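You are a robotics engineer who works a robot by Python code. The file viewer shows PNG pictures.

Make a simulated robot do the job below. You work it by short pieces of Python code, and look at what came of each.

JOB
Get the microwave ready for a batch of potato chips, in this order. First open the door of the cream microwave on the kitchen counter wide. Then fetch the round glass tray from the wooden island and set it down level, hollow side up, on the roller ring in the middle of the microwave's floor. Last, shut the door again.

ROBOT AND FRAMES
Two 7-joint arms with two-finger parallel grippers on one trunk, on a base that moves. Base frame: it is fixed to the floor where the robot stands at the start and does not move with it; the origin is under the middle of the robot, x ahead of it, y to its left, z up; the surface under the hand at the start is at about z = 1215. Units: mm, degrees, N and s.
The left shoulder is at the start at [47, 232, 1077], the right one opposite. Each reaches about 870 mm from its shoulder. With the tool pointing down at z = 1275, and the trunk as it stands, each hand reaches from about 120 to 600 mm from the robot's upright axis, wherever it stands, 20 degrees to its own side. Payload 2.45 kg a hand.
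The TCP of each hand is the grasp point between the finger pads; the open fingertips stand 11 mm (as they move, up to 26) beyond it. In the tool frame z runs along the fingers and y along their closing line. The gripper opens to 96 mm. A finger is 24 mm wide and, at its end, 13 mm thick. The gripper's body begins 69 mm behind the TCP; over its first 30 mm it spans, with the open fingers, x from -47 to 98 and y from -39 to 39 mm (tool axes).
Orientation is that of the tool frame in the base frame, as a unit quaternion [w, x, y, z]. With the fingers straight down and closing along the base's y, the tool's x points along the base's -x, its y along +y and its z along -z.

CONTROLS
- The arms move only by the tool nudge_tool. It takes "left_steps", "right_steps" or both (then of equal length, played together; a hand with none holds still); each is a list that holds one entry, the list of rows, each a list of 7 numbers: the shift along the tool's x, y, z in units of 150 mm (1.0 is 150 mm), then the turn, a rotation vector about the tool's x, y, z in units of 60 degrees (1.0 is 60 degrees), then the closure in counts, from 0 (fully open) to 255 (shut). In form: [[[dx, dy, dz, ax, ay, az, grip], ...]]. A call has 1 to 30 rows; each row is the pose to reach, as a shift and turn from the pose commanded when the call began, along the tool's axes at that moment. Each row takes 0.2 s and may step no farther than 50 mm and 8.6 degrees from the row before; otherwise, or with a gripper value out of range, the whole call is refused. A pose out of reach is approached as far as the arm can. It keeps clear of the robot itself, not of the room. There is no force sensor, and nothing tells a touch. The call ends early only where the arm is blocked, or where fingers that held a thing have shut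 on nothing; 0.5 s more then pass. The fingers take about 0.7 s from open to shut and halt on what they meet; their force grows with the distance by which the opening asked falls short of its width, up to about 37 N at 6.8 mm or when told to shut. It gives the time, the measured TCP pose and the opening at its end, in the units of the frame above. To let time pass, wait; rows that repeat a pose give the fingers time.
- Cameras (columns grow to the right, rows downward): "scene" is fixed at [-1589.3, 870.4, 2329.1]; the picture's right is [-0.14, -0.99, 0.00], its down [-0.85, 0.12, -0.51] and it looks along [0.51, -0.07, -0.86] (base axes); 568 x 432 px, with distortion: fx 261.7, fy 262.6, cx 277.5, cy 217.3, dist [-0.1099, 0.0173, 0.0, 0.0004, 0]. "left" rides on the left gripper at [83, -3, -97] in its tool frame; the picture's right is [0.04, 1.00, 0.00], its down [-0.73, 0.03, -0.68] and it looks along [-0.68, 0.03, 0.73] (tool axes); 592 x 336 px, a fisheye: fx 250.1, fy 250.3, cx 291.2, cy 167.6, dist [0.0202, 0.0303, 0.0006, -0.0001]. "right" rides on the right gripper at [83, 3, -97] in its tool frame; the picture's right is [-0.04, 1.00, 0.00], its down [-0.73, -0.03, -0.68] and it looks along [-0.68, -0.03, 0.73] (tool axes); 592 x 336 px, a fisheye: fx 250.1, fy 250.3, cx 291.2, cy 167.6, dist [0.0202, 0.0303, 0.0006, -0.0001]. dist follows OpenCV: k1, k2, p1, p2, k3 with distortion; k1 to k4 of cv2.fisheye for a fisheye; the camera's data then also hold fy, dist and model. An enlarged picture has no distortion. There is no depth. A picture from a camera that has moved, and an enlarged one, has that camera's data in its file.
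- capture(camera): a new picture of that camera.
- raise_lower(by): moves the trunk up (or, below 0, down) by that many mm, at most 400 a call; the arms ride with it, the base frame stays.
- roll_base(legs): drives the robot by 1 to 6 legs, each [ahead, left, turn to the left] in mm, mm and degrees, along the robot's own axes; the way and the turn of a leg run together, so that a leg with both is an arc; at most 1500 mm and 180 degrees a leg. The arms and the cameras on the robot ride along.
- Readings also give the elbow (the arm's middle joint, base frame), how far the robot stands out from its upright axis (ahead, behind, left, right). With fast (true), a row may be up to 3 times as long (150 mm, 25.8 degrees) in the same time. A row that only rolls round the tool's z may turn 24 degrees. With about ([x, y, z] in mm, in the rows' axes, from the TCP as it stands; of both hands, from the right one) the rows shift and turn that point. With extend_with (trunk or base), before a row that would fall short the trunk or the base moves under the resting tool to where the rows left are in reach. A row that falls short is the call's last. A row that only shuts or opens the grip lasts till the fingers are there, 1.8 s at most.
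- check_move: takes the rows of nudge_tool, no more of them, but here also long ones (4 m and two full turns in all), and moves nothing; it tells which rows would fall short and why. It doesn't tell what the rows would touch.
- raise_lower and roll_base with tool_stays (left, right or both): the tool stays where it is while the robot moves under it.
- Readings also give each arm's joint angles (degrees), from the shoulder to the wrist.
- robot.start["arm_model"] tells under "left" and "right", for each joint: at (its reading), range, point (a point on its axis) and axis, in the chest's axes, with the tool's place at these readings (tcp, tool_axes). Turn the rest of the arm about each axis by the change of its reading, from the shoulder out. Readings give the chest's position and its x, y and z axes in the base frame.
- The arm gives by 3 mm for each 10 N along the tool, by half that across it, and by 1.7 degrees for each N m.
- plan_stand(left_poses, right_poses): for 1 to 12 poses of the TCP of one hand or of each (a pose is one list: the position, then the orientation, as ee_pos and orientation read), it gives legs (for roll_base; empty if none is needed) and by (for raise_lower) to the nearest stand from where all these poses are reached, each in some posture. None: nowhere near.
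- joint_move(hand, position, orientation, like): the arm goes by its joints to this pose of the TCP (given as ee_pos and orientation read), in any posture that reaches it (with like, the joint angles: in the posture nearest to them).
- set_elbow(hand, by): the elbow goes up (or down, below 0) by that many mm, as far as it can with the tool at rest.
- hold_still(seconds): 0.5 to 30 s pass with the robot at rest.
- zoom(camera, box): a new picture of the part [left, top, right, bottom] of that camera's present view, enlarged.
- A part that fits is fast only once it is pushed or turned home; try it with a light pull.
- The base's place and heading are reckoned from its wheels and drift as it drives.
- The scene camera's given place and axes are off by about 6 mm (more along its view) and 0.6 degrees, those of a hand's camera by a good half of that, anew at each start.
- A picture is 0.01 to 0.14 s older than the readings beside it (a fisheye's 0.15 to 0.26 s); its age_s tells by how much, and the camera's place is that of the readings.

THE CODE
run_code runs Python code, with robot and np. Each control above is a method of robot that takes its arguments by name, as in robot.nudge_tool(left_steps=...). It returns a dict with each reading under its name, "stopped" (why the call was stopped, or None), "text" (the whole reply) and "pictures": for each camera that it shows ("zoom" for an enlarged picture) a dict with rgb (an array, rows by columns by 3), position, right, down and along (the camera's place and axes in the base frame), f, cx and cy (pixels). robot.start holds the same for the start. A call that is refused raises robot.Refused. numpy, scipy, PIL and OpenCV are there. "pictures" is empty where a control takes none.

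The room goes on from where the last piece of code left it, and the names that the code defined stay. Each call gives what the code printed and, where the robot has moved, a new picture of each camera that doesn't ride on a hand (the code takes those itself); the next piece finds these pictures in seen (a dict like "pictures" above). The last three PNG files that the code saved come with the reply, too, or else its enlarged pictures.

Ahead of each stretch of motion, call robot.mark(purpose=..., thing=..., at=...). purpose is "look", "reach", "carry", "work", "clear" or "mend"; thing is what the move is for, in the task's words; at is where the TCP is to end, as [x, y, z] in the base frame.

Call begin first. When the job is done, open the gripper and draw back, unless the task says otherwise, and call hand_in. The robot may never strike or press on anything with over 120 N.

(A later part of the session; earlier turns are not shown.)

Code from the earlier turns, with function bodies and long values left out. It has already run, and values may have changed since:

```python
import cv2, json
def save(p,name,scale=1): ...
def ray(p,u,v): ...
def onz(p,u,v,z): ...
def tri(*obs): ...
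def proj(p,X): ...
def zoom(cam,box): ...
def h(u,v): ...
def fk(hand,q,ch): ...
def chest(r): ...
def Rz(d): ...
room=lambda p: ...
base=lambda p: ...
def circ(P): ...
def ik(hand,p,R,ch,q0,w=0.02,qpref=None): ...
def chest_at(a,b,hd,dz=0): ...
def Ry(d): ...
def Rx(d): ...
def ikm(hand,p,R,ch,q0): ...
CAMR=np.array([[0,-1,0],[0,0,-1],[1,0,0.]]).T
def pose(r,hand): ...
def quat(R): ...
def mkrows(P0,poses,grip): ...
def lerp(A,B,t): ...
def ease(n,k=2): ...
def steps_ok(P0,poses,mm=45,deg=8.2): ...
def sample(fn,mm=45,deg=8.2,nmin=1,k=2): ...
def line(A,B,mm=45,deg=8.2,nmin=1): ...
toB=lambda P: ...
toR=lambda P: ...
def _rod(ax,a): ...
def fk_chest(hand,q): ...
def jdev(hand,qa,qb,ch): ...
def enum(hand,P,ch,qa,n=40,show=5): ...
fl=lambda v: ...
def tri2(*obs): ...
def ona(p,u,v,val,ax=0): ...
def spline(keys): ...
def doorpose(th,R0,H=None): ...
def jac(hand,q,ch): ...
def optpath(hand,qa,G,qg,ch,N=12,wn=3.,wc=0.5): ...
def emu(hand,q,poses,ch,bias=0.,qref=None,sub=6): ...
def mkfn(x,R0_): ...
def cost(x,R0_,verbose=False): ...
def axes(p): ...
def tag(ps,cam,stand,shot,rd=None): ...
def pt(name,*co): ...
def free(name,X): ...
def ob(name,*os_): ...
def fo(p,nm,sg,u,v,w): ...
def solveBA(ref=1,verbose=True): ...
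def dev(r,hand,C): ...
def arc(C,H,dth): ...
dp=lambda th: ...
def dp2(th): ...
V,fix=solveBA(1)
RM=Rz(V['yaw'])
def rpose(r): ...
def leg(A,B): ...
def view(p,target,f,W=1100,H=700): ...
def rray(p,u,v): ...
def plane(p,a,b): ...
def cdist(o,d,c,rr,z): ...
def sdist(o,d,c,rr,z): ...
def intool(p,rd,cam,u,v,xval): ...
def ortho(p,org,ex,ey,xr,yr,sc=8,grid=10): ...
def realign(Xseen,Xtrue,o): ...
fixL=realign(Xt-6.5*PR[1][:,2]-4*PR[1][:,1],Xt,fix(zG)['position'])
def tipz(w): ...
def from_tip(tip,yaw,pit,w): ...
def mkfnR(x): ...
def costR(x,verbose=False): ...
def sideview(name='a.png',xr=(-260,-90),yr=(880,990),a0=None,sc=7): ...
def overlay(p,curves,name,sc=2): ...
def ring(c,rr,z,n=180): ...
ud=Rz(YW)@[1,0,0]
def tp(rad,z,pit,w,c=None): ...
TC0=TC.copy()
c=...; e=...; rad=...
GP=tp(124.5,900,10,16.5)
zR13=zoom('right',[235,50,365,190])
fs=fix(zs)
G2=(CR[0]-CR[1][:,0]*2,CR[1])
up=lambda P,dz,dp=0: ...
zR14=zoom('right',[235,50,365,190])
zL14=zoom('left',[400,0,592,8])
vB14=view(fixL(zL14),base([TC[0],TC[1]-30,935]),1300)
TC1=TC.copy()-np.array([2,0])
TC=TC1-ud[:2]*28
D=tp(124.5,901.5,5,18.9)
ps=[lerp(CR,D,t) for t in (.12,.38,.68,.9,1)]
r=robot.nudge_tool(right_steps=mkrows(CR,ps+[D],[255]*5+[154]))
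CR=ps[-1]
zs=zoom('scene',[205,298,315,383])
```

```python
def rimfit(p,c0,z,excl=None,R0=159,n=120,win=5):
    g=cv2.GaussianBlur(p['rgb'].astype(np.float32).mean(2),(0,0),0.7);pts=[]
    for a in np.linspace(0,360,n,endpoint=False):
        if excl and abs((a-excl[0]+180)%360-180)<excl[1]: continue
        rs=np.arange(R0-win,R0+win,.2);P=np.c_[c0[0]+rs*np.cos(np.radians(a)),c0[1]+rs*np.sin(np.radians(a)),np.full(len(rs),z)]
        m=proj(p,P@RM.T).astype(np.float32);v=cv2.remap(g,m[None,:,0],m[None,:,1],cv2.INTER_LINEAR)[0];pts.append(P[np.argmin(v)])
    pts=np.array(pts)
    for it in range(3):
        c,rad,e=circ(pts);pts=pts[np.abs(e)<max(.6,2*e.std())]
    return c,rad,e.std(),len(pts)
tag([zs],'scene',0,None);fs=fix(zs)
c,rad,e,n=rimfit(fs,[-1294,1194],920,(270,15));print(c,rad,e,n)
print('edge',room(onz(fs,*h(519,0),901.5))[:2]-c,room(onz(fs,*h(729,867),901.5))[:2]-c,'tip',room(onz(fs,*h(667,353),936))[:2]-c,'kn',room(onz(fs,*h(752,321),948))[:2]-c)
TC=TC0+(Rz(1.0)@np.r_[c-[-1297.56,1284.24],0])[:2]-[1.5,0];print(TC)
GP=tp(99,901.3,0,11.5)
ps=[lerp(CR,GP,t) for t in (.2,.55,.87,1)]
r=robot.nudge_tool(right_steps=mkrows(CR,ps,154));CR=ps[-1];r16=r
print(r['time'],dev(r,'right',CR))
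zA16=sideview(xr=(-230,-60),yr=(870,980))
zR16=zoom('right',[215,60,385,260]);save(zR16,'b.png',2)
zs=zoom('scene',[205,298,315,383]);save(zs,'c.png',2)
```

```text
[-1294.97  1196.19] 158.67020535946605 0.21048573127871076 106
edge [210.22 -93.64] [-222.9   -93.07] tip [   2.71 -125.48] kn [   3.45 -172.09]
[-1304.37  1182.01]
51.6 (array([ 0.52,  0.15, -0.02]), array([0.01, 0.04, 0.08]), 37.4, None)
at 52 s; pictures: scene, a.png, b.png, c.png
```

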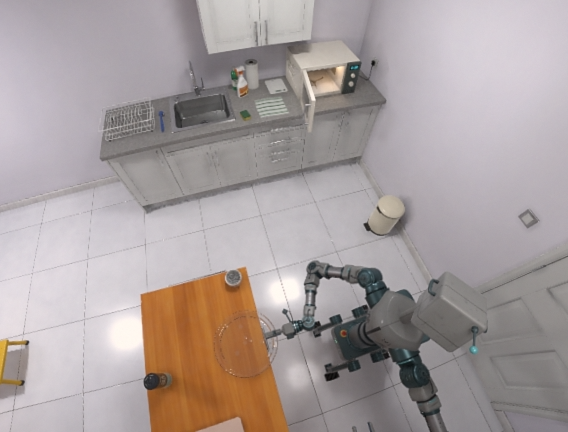

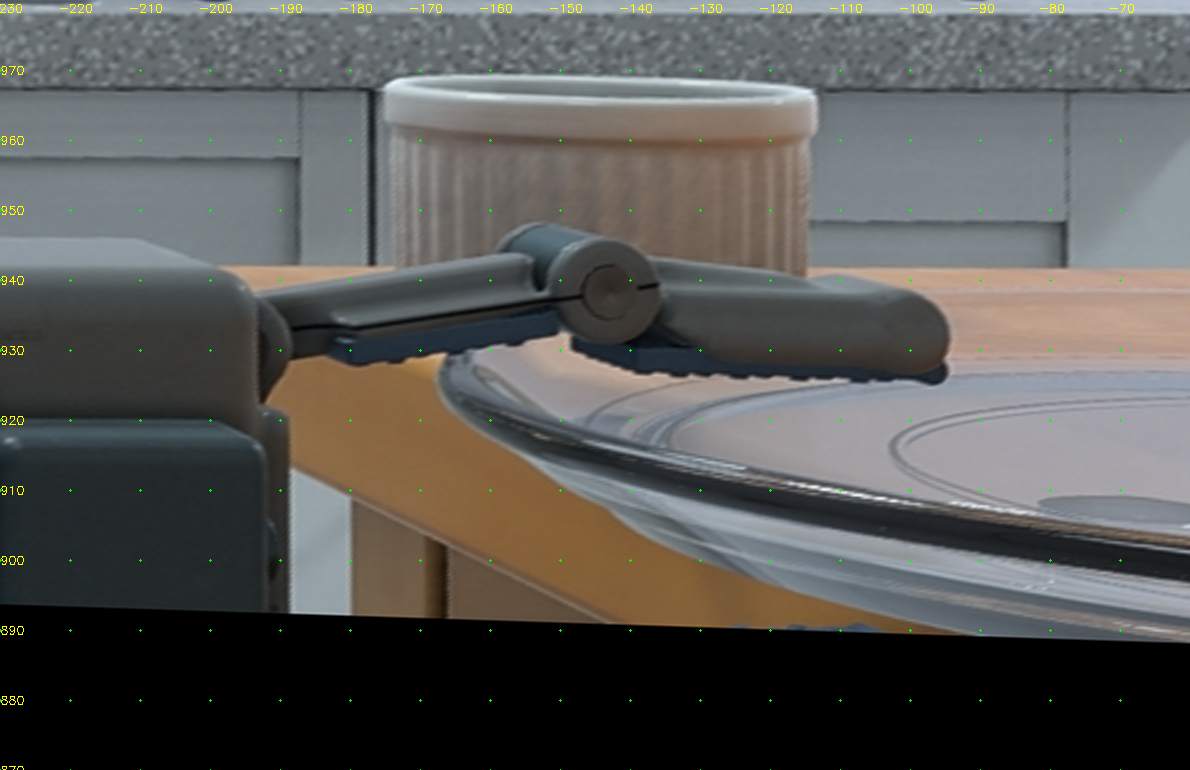

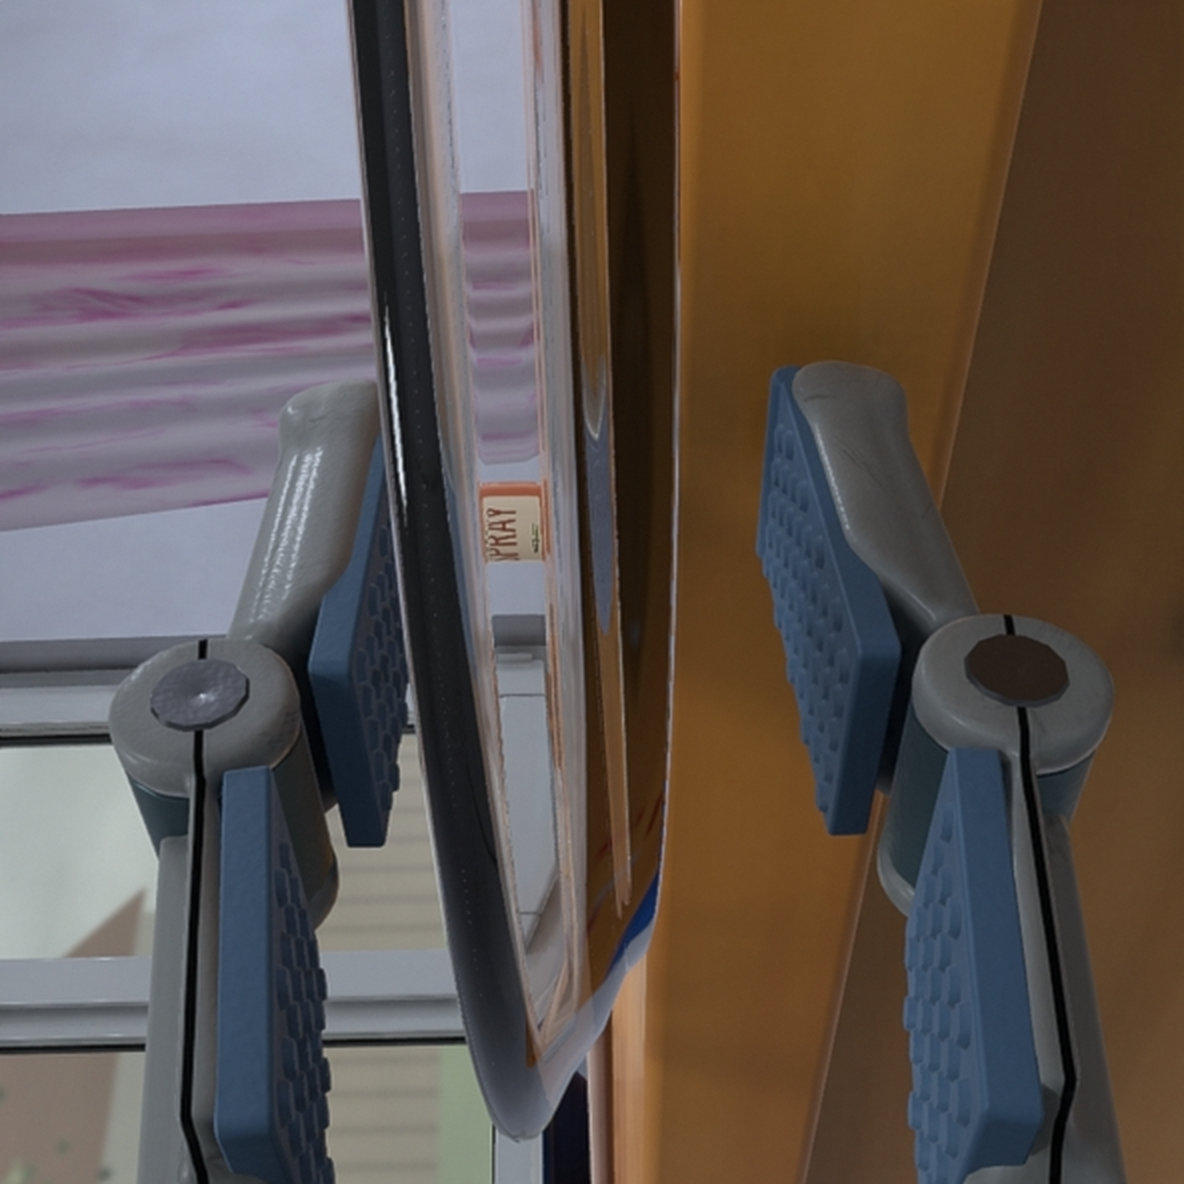

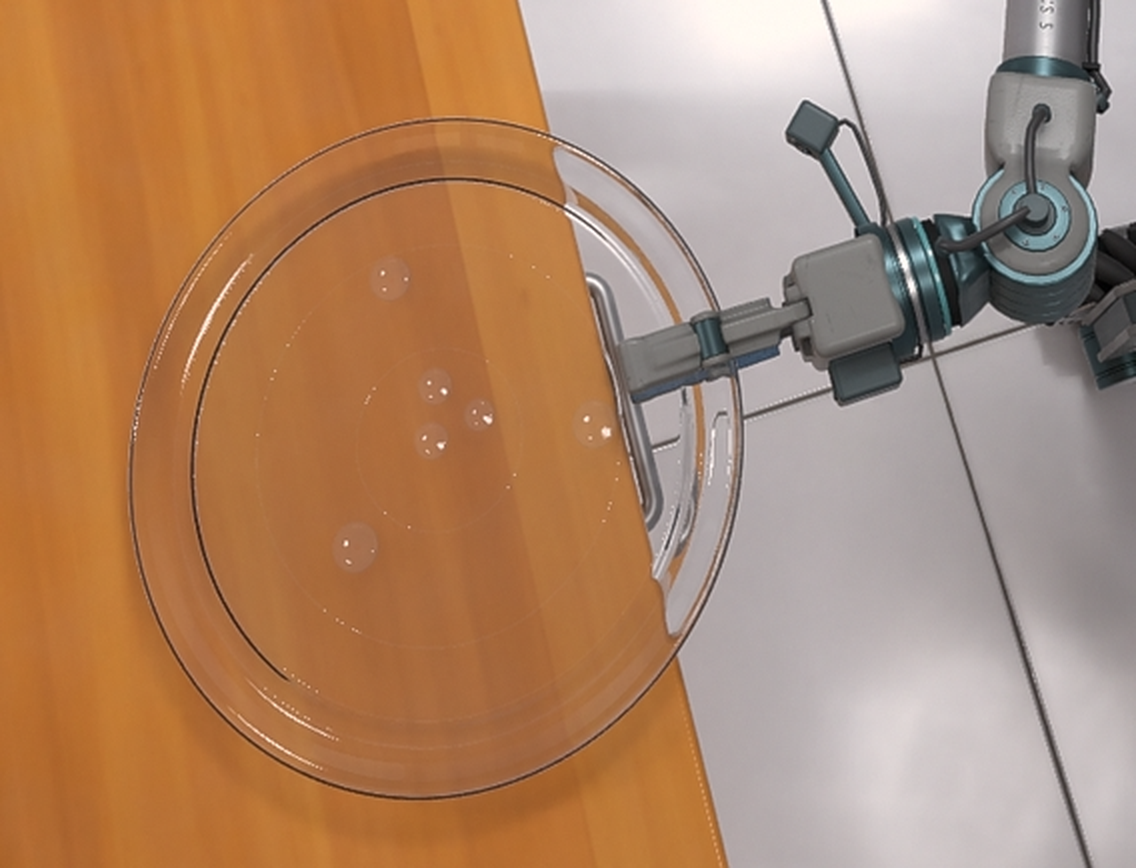

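```python
G2=CR
ps=[G2,G2]+[up(G2,dz,dp) for dz,dp in ((2,1.2),(7,2.4),(15,3),(24,3),(30,3))]
robot.mark(purpose='carry',thing='round glass tray',at=fl(ps[-1][0]))
r=robot.nudge_tool(right_steps=mkrows(CR,ps,[205]+[255]*6));CR=ps[-1];r17=r
print(r['time'],dev(r,'right',CR))
zA17=sideview(xr=(-230,-60),yr=(890,1000))
zR17=zoom('right',[215,60,385,260]);save(zR17,'b.png',2)
zL17=zoom('left',[380,0,592,8]);tag([zL17],'left',2,'L9',r);vB17=view(fixL(zL17),base([TC[0],TC[1]-30,935]),1300);save(vB17,'c.png')
```

```text
53.8 (array([ 0.73,  0.38, -1.29]), array([-1.11,  0.04,  0.26]), 16.0, None)
at 54 s; pictures: scene, a.png, b.png, c.png
```

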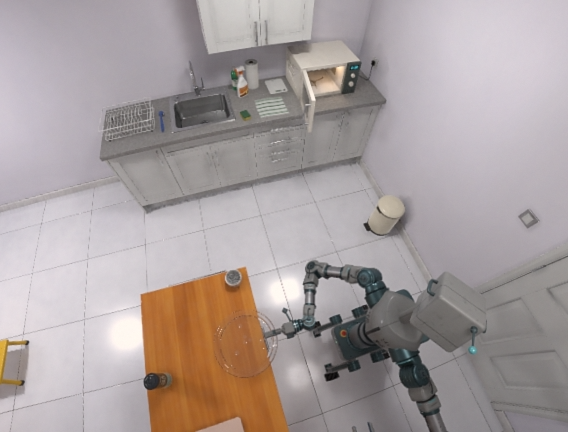

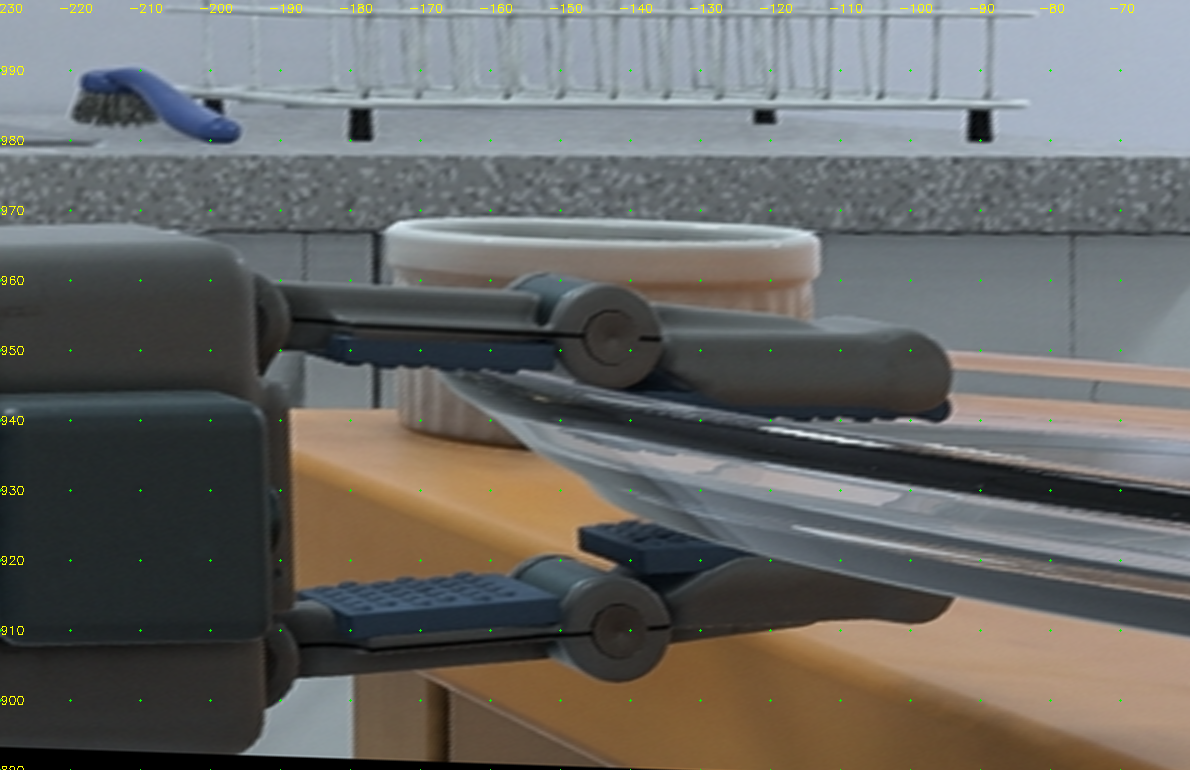

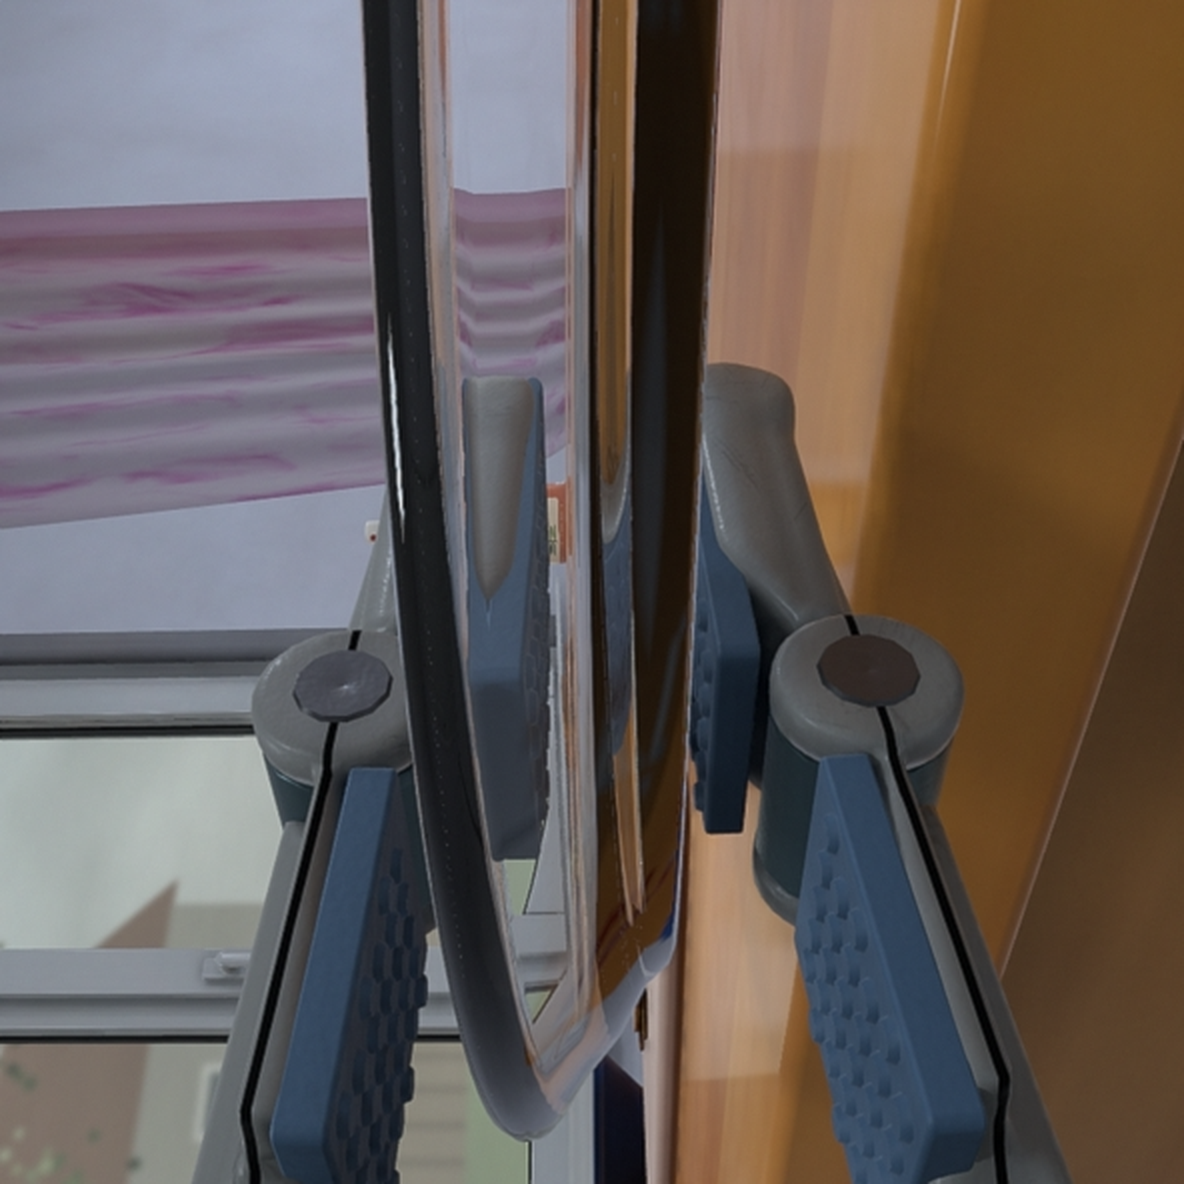

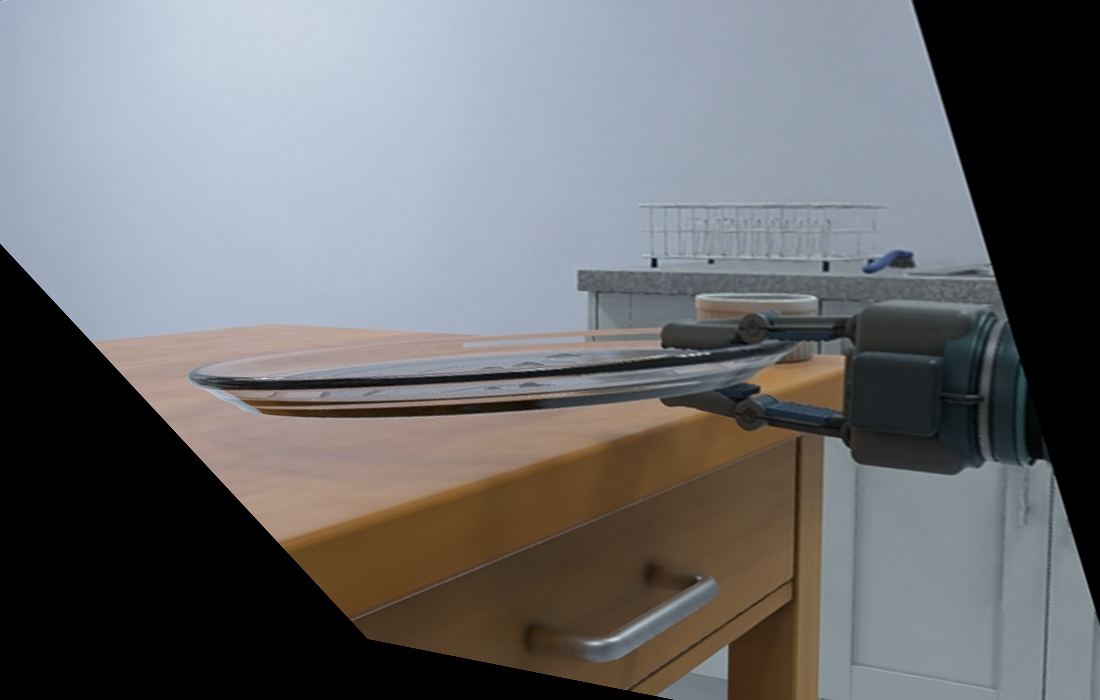

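```python
ps=[up(CR,dz,dp) for dz,dp in ((2,.6),(7,1.7),(14,2.9),(21,3.7),(25,4))]
r=robot.nudge_tool(right_steps=mkrows(CR,ps,255));CR=ps[-1];r18=r
print(r['text'],dev(r,'right',CR))
zA18=sideview(xr=(-230,-60),yr=(900,1010))
zR18=zoom('right',[215,60,385,260]);save(zR18,'b.png',2)
zL18=zoom('left',[380,0,592,8]);tag([zL18],'left',2,'L9',r);vB18=view(fixL(zL18),base([TC[0],TC[1]-30,935]),1300);save(vB18,'c.png')
```

```text
time: 56.0
left_ee_pos: [-1867.3, 558.9, 1087.0]
left_orientation: [0.708, -0.022, 0.706, 0.022]
left_grip_width: 53.8
left_joint angles: [116.9, 94.7, -106.1, 105.2, -0.9, 85.0, 93.4]
left_elbow: [-2048.3, 225.3, 1071.1]
right_ee_pos: [-1424.9, 881.3, 961.9]
right_orientation: [0.746, -0.662, -0.049, 0.059]
right_grip_width: 16.0
right_joint angles: [46.8, 36.5, -56.3, 120.7, -35.3, -66.1, -15.2]
right_elbow: [-1100.7, 574.7, 863.8]
right joints allow a turn about the tool's z of: [210.0, -220.0]
trunk travel left (down, up): [-247.0, 319.0]
robot x, y, heading: [-1469.4, 264.2, 99.4]
stands out: [628.0, 310.0, 636.0, 492.0]
chest position: [-1477.7, 298.3, 1079.3]
chest axes: [[-0.1579, 0.9785, -0.1329], [-0.9872, -0.1595, -0.0015], [-0.0227, 0.131, 0.9911]] (array([ 1.18,  0.11, -0.34]), array([-0.15,  0.12,  0.27]), 16.0, None)
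at 56 s; pictures: scene, a.png, b.png, c.png
```

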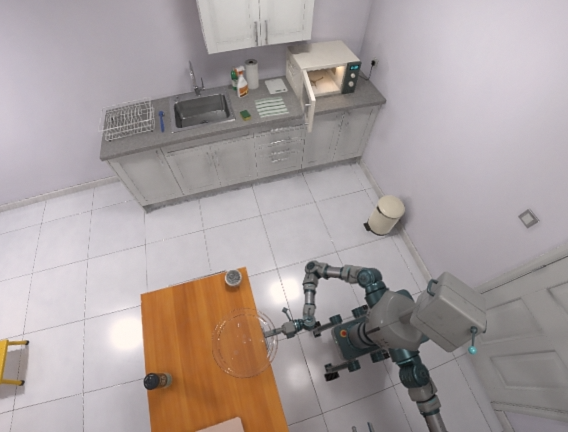

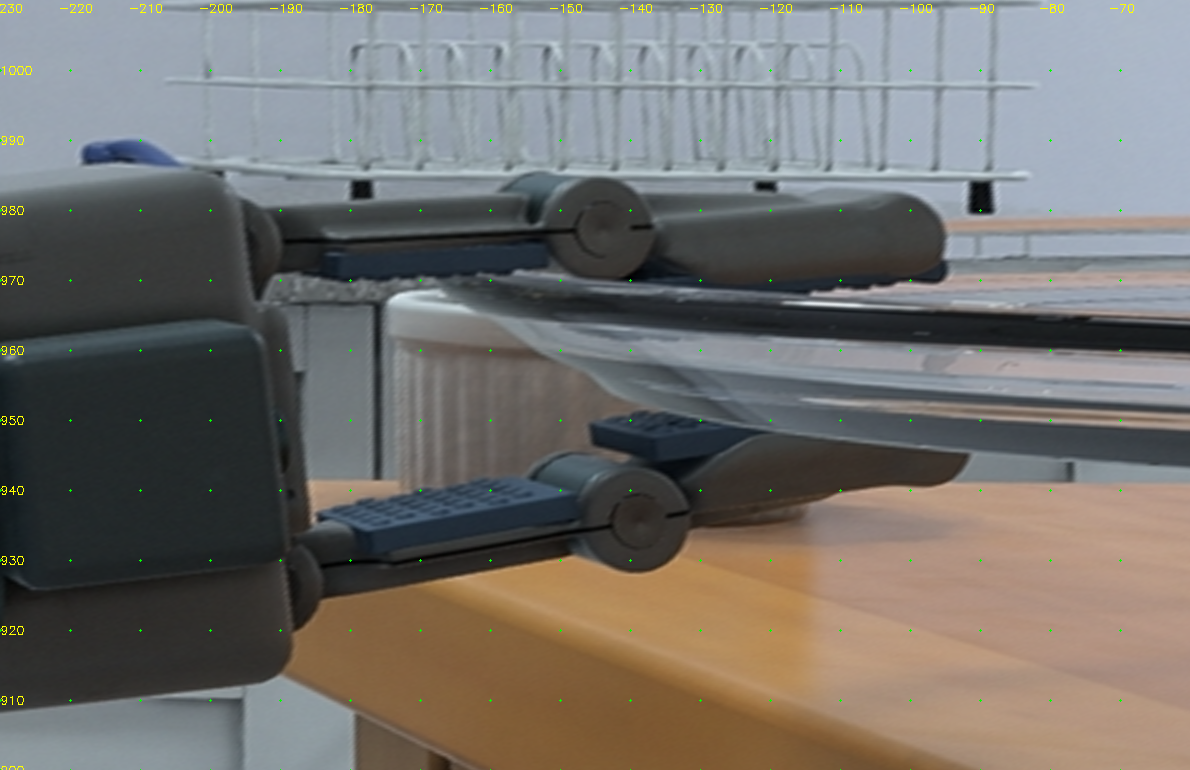

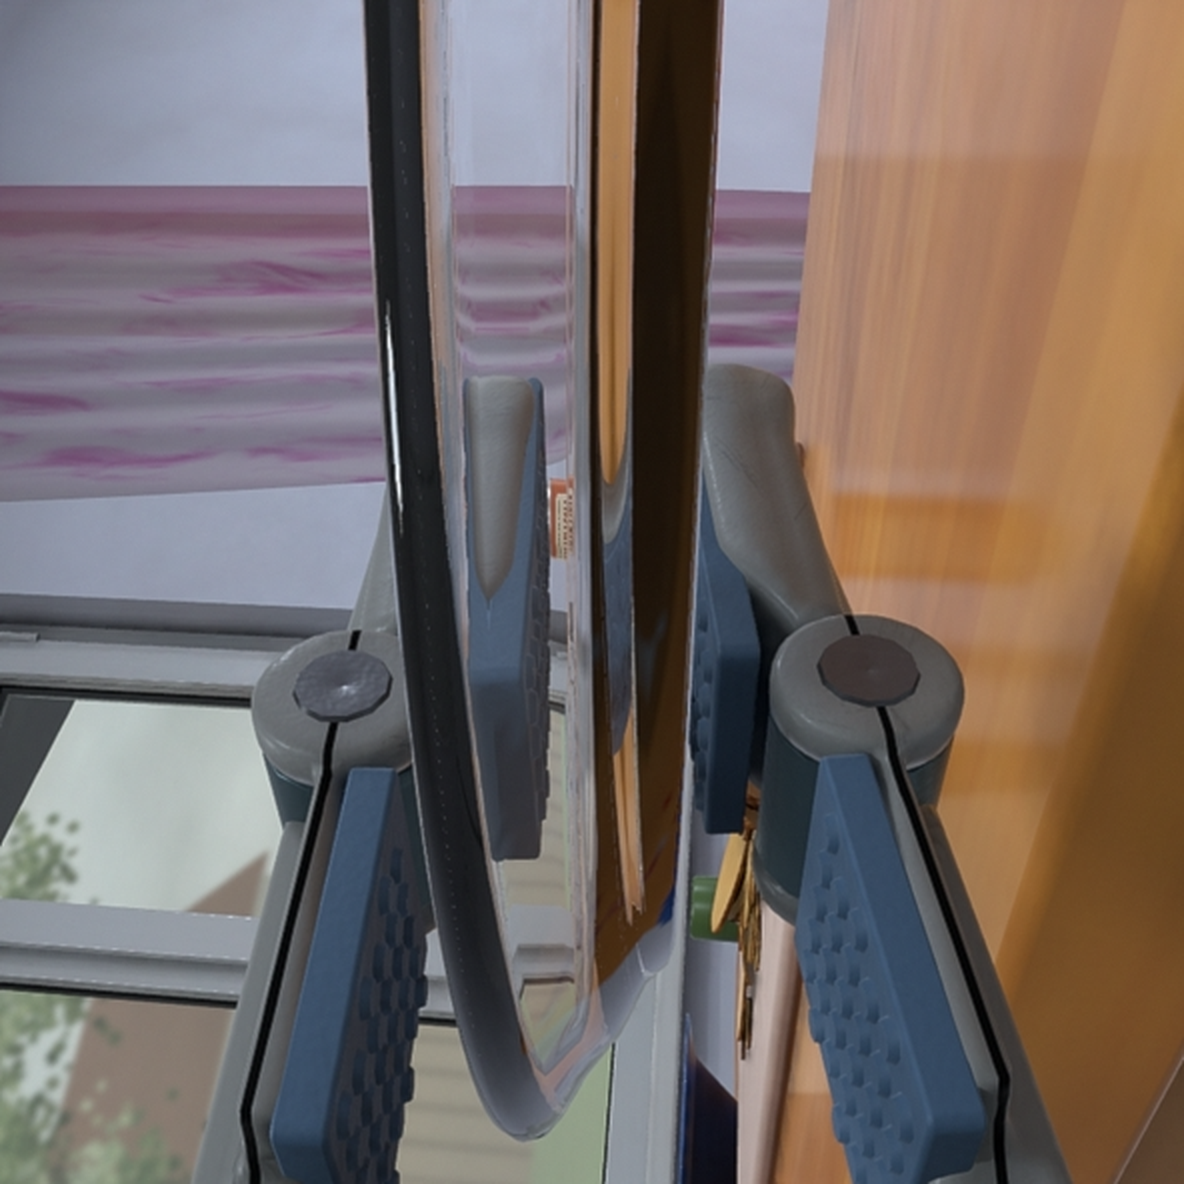

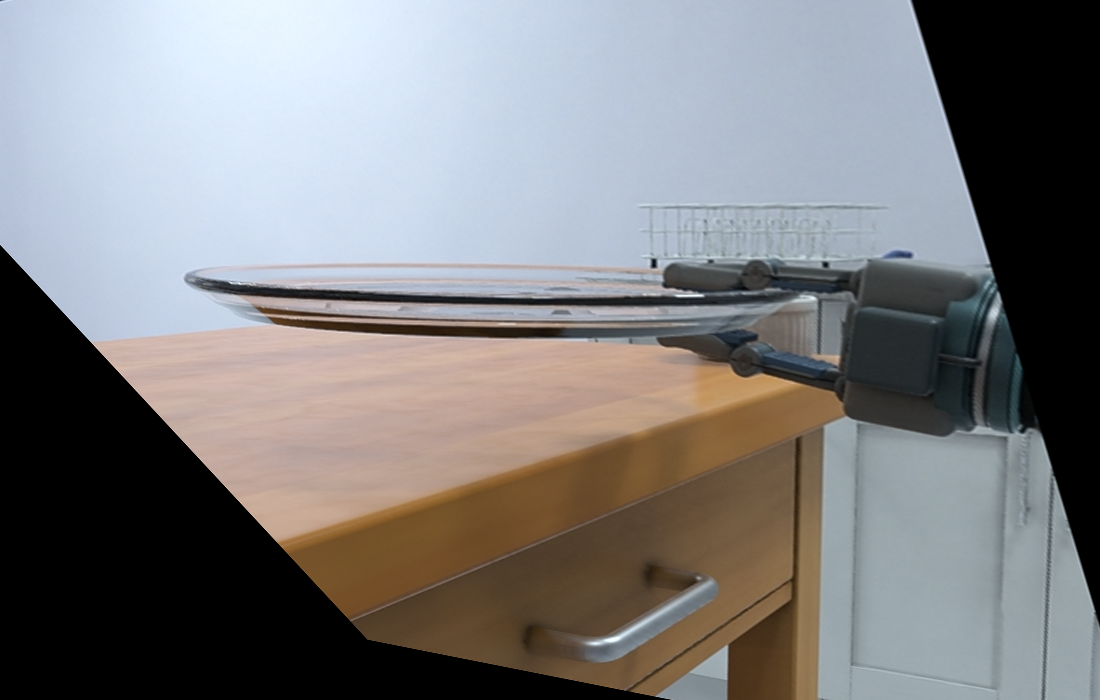

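```python
A=rpose(r)
def fromrobot(A,p,yaw,pit): return toB((np.array([A[0],A[1],0])+Rz(A[2])@np.array(p,float),Rz(A[2]+yaw)@Ry(pit)@CAMR))
T=fromrobot(A,[530,-62,1040],17.6,-6.5)
ps=sample(lambda t:lerp(CR,T,t),mm=24,deg=4,k=3)
rows=mkrows(CR,ps,255);print(len(ps),robot.check_move(right_steps=rows)['text'])
A2=np.array([-310,220,-7.6])
fin=[fromrobot(A,Rz(7.6)@(np.array([a,88,z])-[A2[0],A2[1],0]),17.6,pt_) for a,z,pt_ in((300,1030,-6),(400,1025,-6),(506,1020,-6),(506,990,0),(470,1000,28),(380,1030,20))]
for q,e in emu('right',r['right_joint angles'],ps+fin,chest(r))[len(ps)-1:]:
    pts=fk('right',q,chest_at(*A2))[2];print(q.round(),round(e),pts[3].round(),pts[5].round())
robot.mark(purpose='carry',thing='round glass tray',at=fl(base([506,88,990])))
r=robot.nudge_tool(right_steps=rows);CR=ps[-1];r19=r
print(r['text'],dev(r,'right',CR))
zR19=zoom('right',[215,60,385,260]);save(zR19,'b.png',2)
zs=zoom('scene',[205,285,345,392]);save(zs,'c.png',2)
```

```text
9 every row is in reach
[ 55.  35. -58. 135. -18. -66. -25.] 0 [ -96. -224.  891.] [  -2.   53. 1016.]
[ 60.  31. -58. 116. -17. -54. -23.] 0 [ -67. -202.  902.] [  90.   53. 1008.]
[ 66.  22. -58.  93. -17. -40. -21.] 0 [ -29. -162.  920.] [ 190.   54. 1003.]
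[ 73.   9. -55.  59. -24. -21. -16.] 0 [ 15. -88. 953.] [296.  54. 998.]
[ 75.  11. -61.  59. -13. -24. -20.] 0 [ 16. -96. 962.] [295.  54. 990.]
[ 94.  16. -79.  66.  43. -46. -45.] 0 [  27. -128. 1061.] [ 283.   58. 1097.]
[ 91.  29. -77.  96.  27. -57. -28.] 0 [  -6. -197. 1048.] [ 181.   56. 1100.]
time: 58.2
left_ee_pos: [-1867.5, 558.7, 1087.3]
left_orientation: [0.707, -0.021, 0.706, 0.022]
left_grip_width: 53.8
left_joint angles: [117.0, 94.7, -106.0, 105.2, -0.9, 84.9, 93.6]
left_elbow: [-2045.5, 225.8, 1068.3]
right_ee_pos: [-1493.0, 796.5, 1041.3]
right_orientation: [0.726, -0.646, -0.16, 0.172]
right_grip_width: 16.0
right_joint angles: [56.7, 37.0, -59.3, 136.1, -18.0, -67.1, -24.0]
right_elbow: [-1101.8, 603.9, 900.2]
right joints allow a turn about the tool's z of: [170.0, -220.0]
trunk travel left (down, up): [-247.0, 319.0]
robot x, y, heading: [-1469.4, 264.2, 99.4]
stands out: [557.0, 311.0, 637.0, 493.0]
chest position: [-1478.2, 297.4, 1078.1]
chest axes: [[-0.1578, 0.9784, -0.1334], [-0.9872, -0.1595, -0.002], [-0.0232, 0.1314, 0.9911]] (array([ 1.28, -1.46, -1.29]), array([ 0.04, -0.24, -0.56]), 16.0, None)
at 58 s; pictures: scene, b.png, c.png
```

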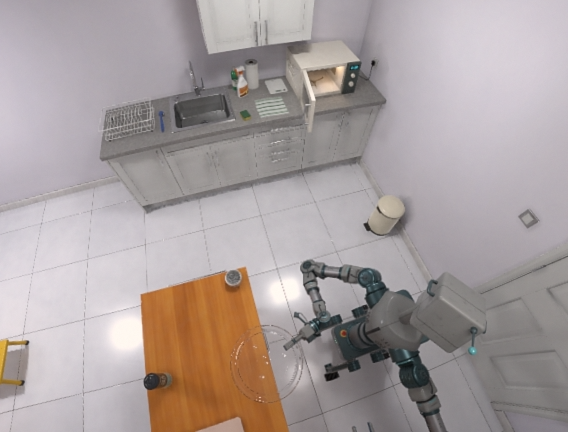

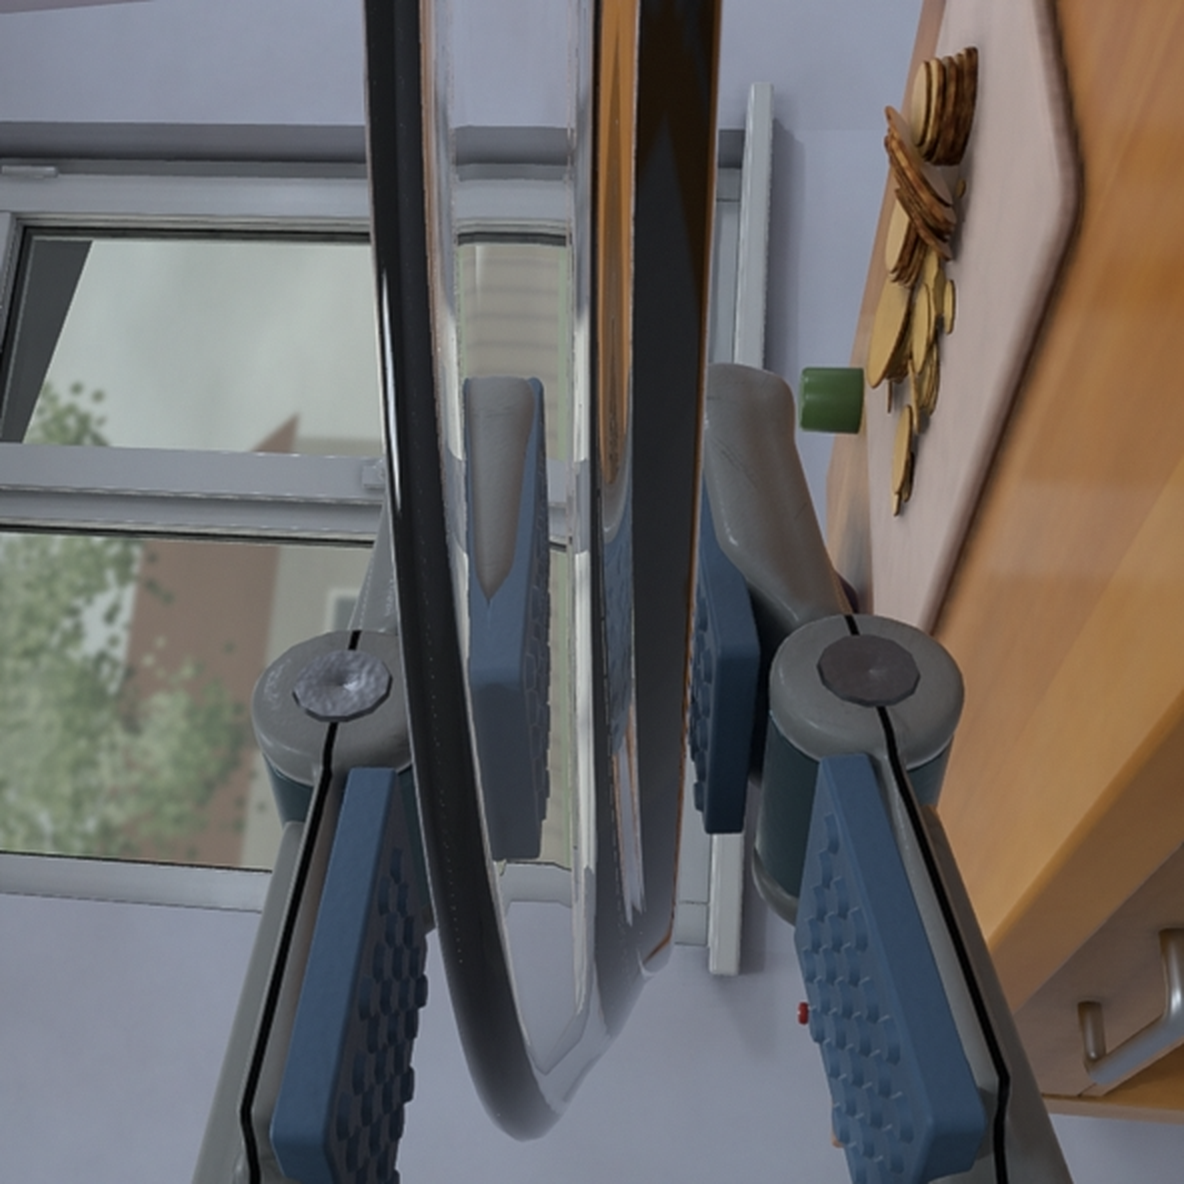

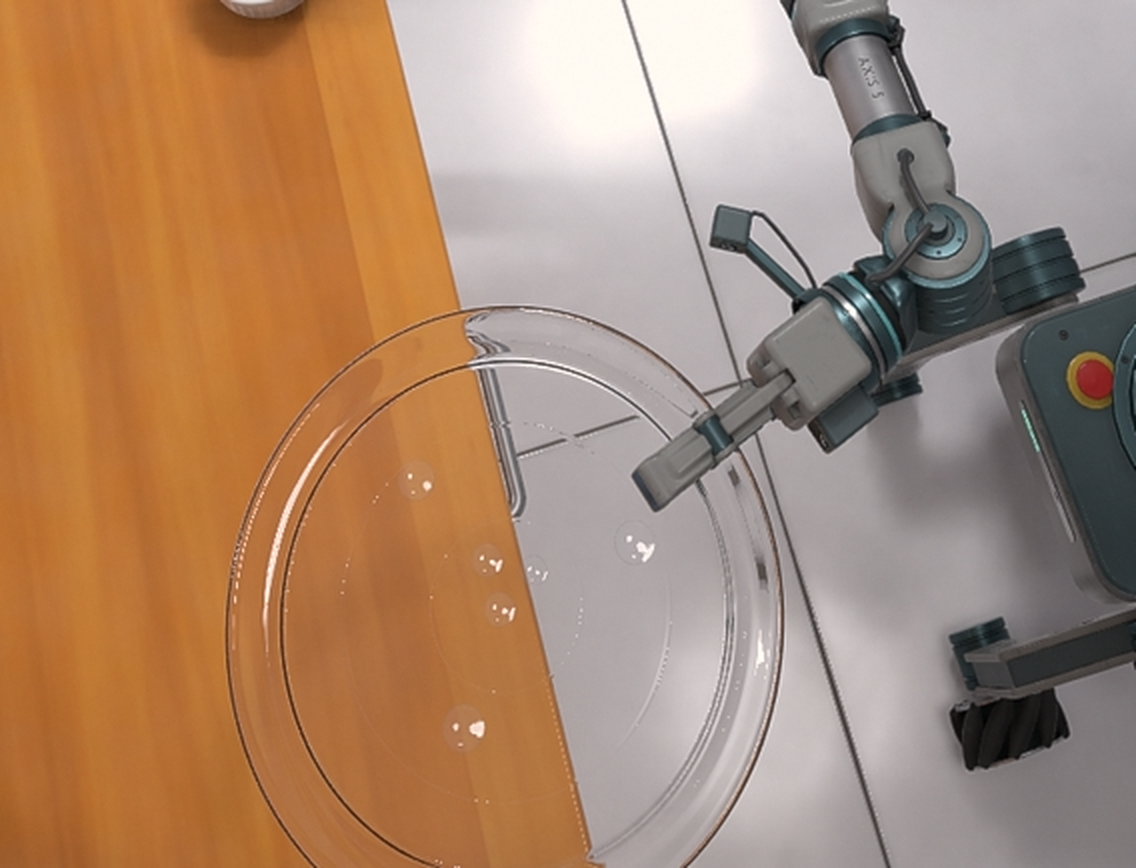

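```python
zs2=zoom('scene',[215,305,350,408]);tag([zs,zs2],'scene',0,None);fs=fix(zs)
c0=circ([room(onz(fs,*h(*p),1049)) for p in [(510,307),(226,640),(784,590),(300,410),(690,818),(290,850)]])[0]
c,rad,e,n=rimfit(fix(zs2),c0,1049,(290,15),win=3);print(c,rad,e,n)
tipS=room(onz(fs,*h(644,492),1048))[:2];knS=room(onz(fs,*h(713,437),1062))[:2];print(tipS-c,knS-c,np.linalg.norm(tipS-c),np.degrees(np.arctan2(*(c-tipS)[::-1])),np.degrees(np.arctan2(*(c-knS)[::-1])))
PRm=toR(pose(r,'right'));print('odo tip',PRm[0]+PRm[1]@[0,0,26],tipS)
A=rpose(r)+[10,14,-0.7];B=[-1100,270,-7.6];C=[-620,218,-7.6]
legs=[leg(A,B),leg(B,C)];print(legs)
robot.mark(purpose='carry',thing='round glass tray',at=fl(base([506,88,990])))
r=robot.roll_base(legs=legs);print(r['text'],rpose(r));r20=r
zR20=zoom('right',[215,60,385,260]);save(zR20,'b.png',2)
zW20=zoom('right',[180,0,430,30]);save(zW20,'a.png',2)
zs=zoom('scene',[265,50,405,160]);save(zs,'c.png',2)
```

```text
[-1414.23  1116.09] 158.71478090044118 0.3745257141524108 97
[ 31.38 -94.1 ] [  46.64 -141.13] 99.19217613483117 108.44051591747596 108.28860178271289
odo tip [-1387.12  1005.94  1044.26] [-1382.85  1021.99]
[[117.4504773208699, -402.22265447972467, -98.92140678906057], [482.6607916141104, 11.939859230338602, 0.0]]
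time: 65.3
left_ee_pos: [-306.3, 473.6, 1086.3]
left_orientation: [-0.476, -0.524, -0.474, 0.524]
left_grip_width: 53.8
left_joint angles: [117.1, 94.8, -105.9, 105.4, -0.9, 84.9, 93.7]
left_elbow: [-607.7, 706.0, 1072.0]
right_ee_pos: [-131.0, 67.5, 1040.8]
right_orientation: [0.605, -0.538, 0.39, -0.439]
right_grip_width: 16.0
right_joint angles: [56.2, 36.9, -58.9, 136.3, -18.3, -66.8, -23.7]
right_elbow: [-381.5, -289.2, 896.0]
trunk travel left (down, up): [-246.0, 320.0]
robot x, y, heading: [-653.0, 128.5, 0.0]
stands out: [556.0, 304.0, 637.0, 492.0]
chest position: [-624.6, 131.5, 1078.8]
chest axes: [[0.991, 0.0003, -0.1336], [-0.0006, 1.0, -0.0019], [0.1336, 0.002, 0.991]]
cut short: leg 1 [-631.09  211.3    -7.38]
at 65 s; pictures: scene, b.png, a.png, c.png
```

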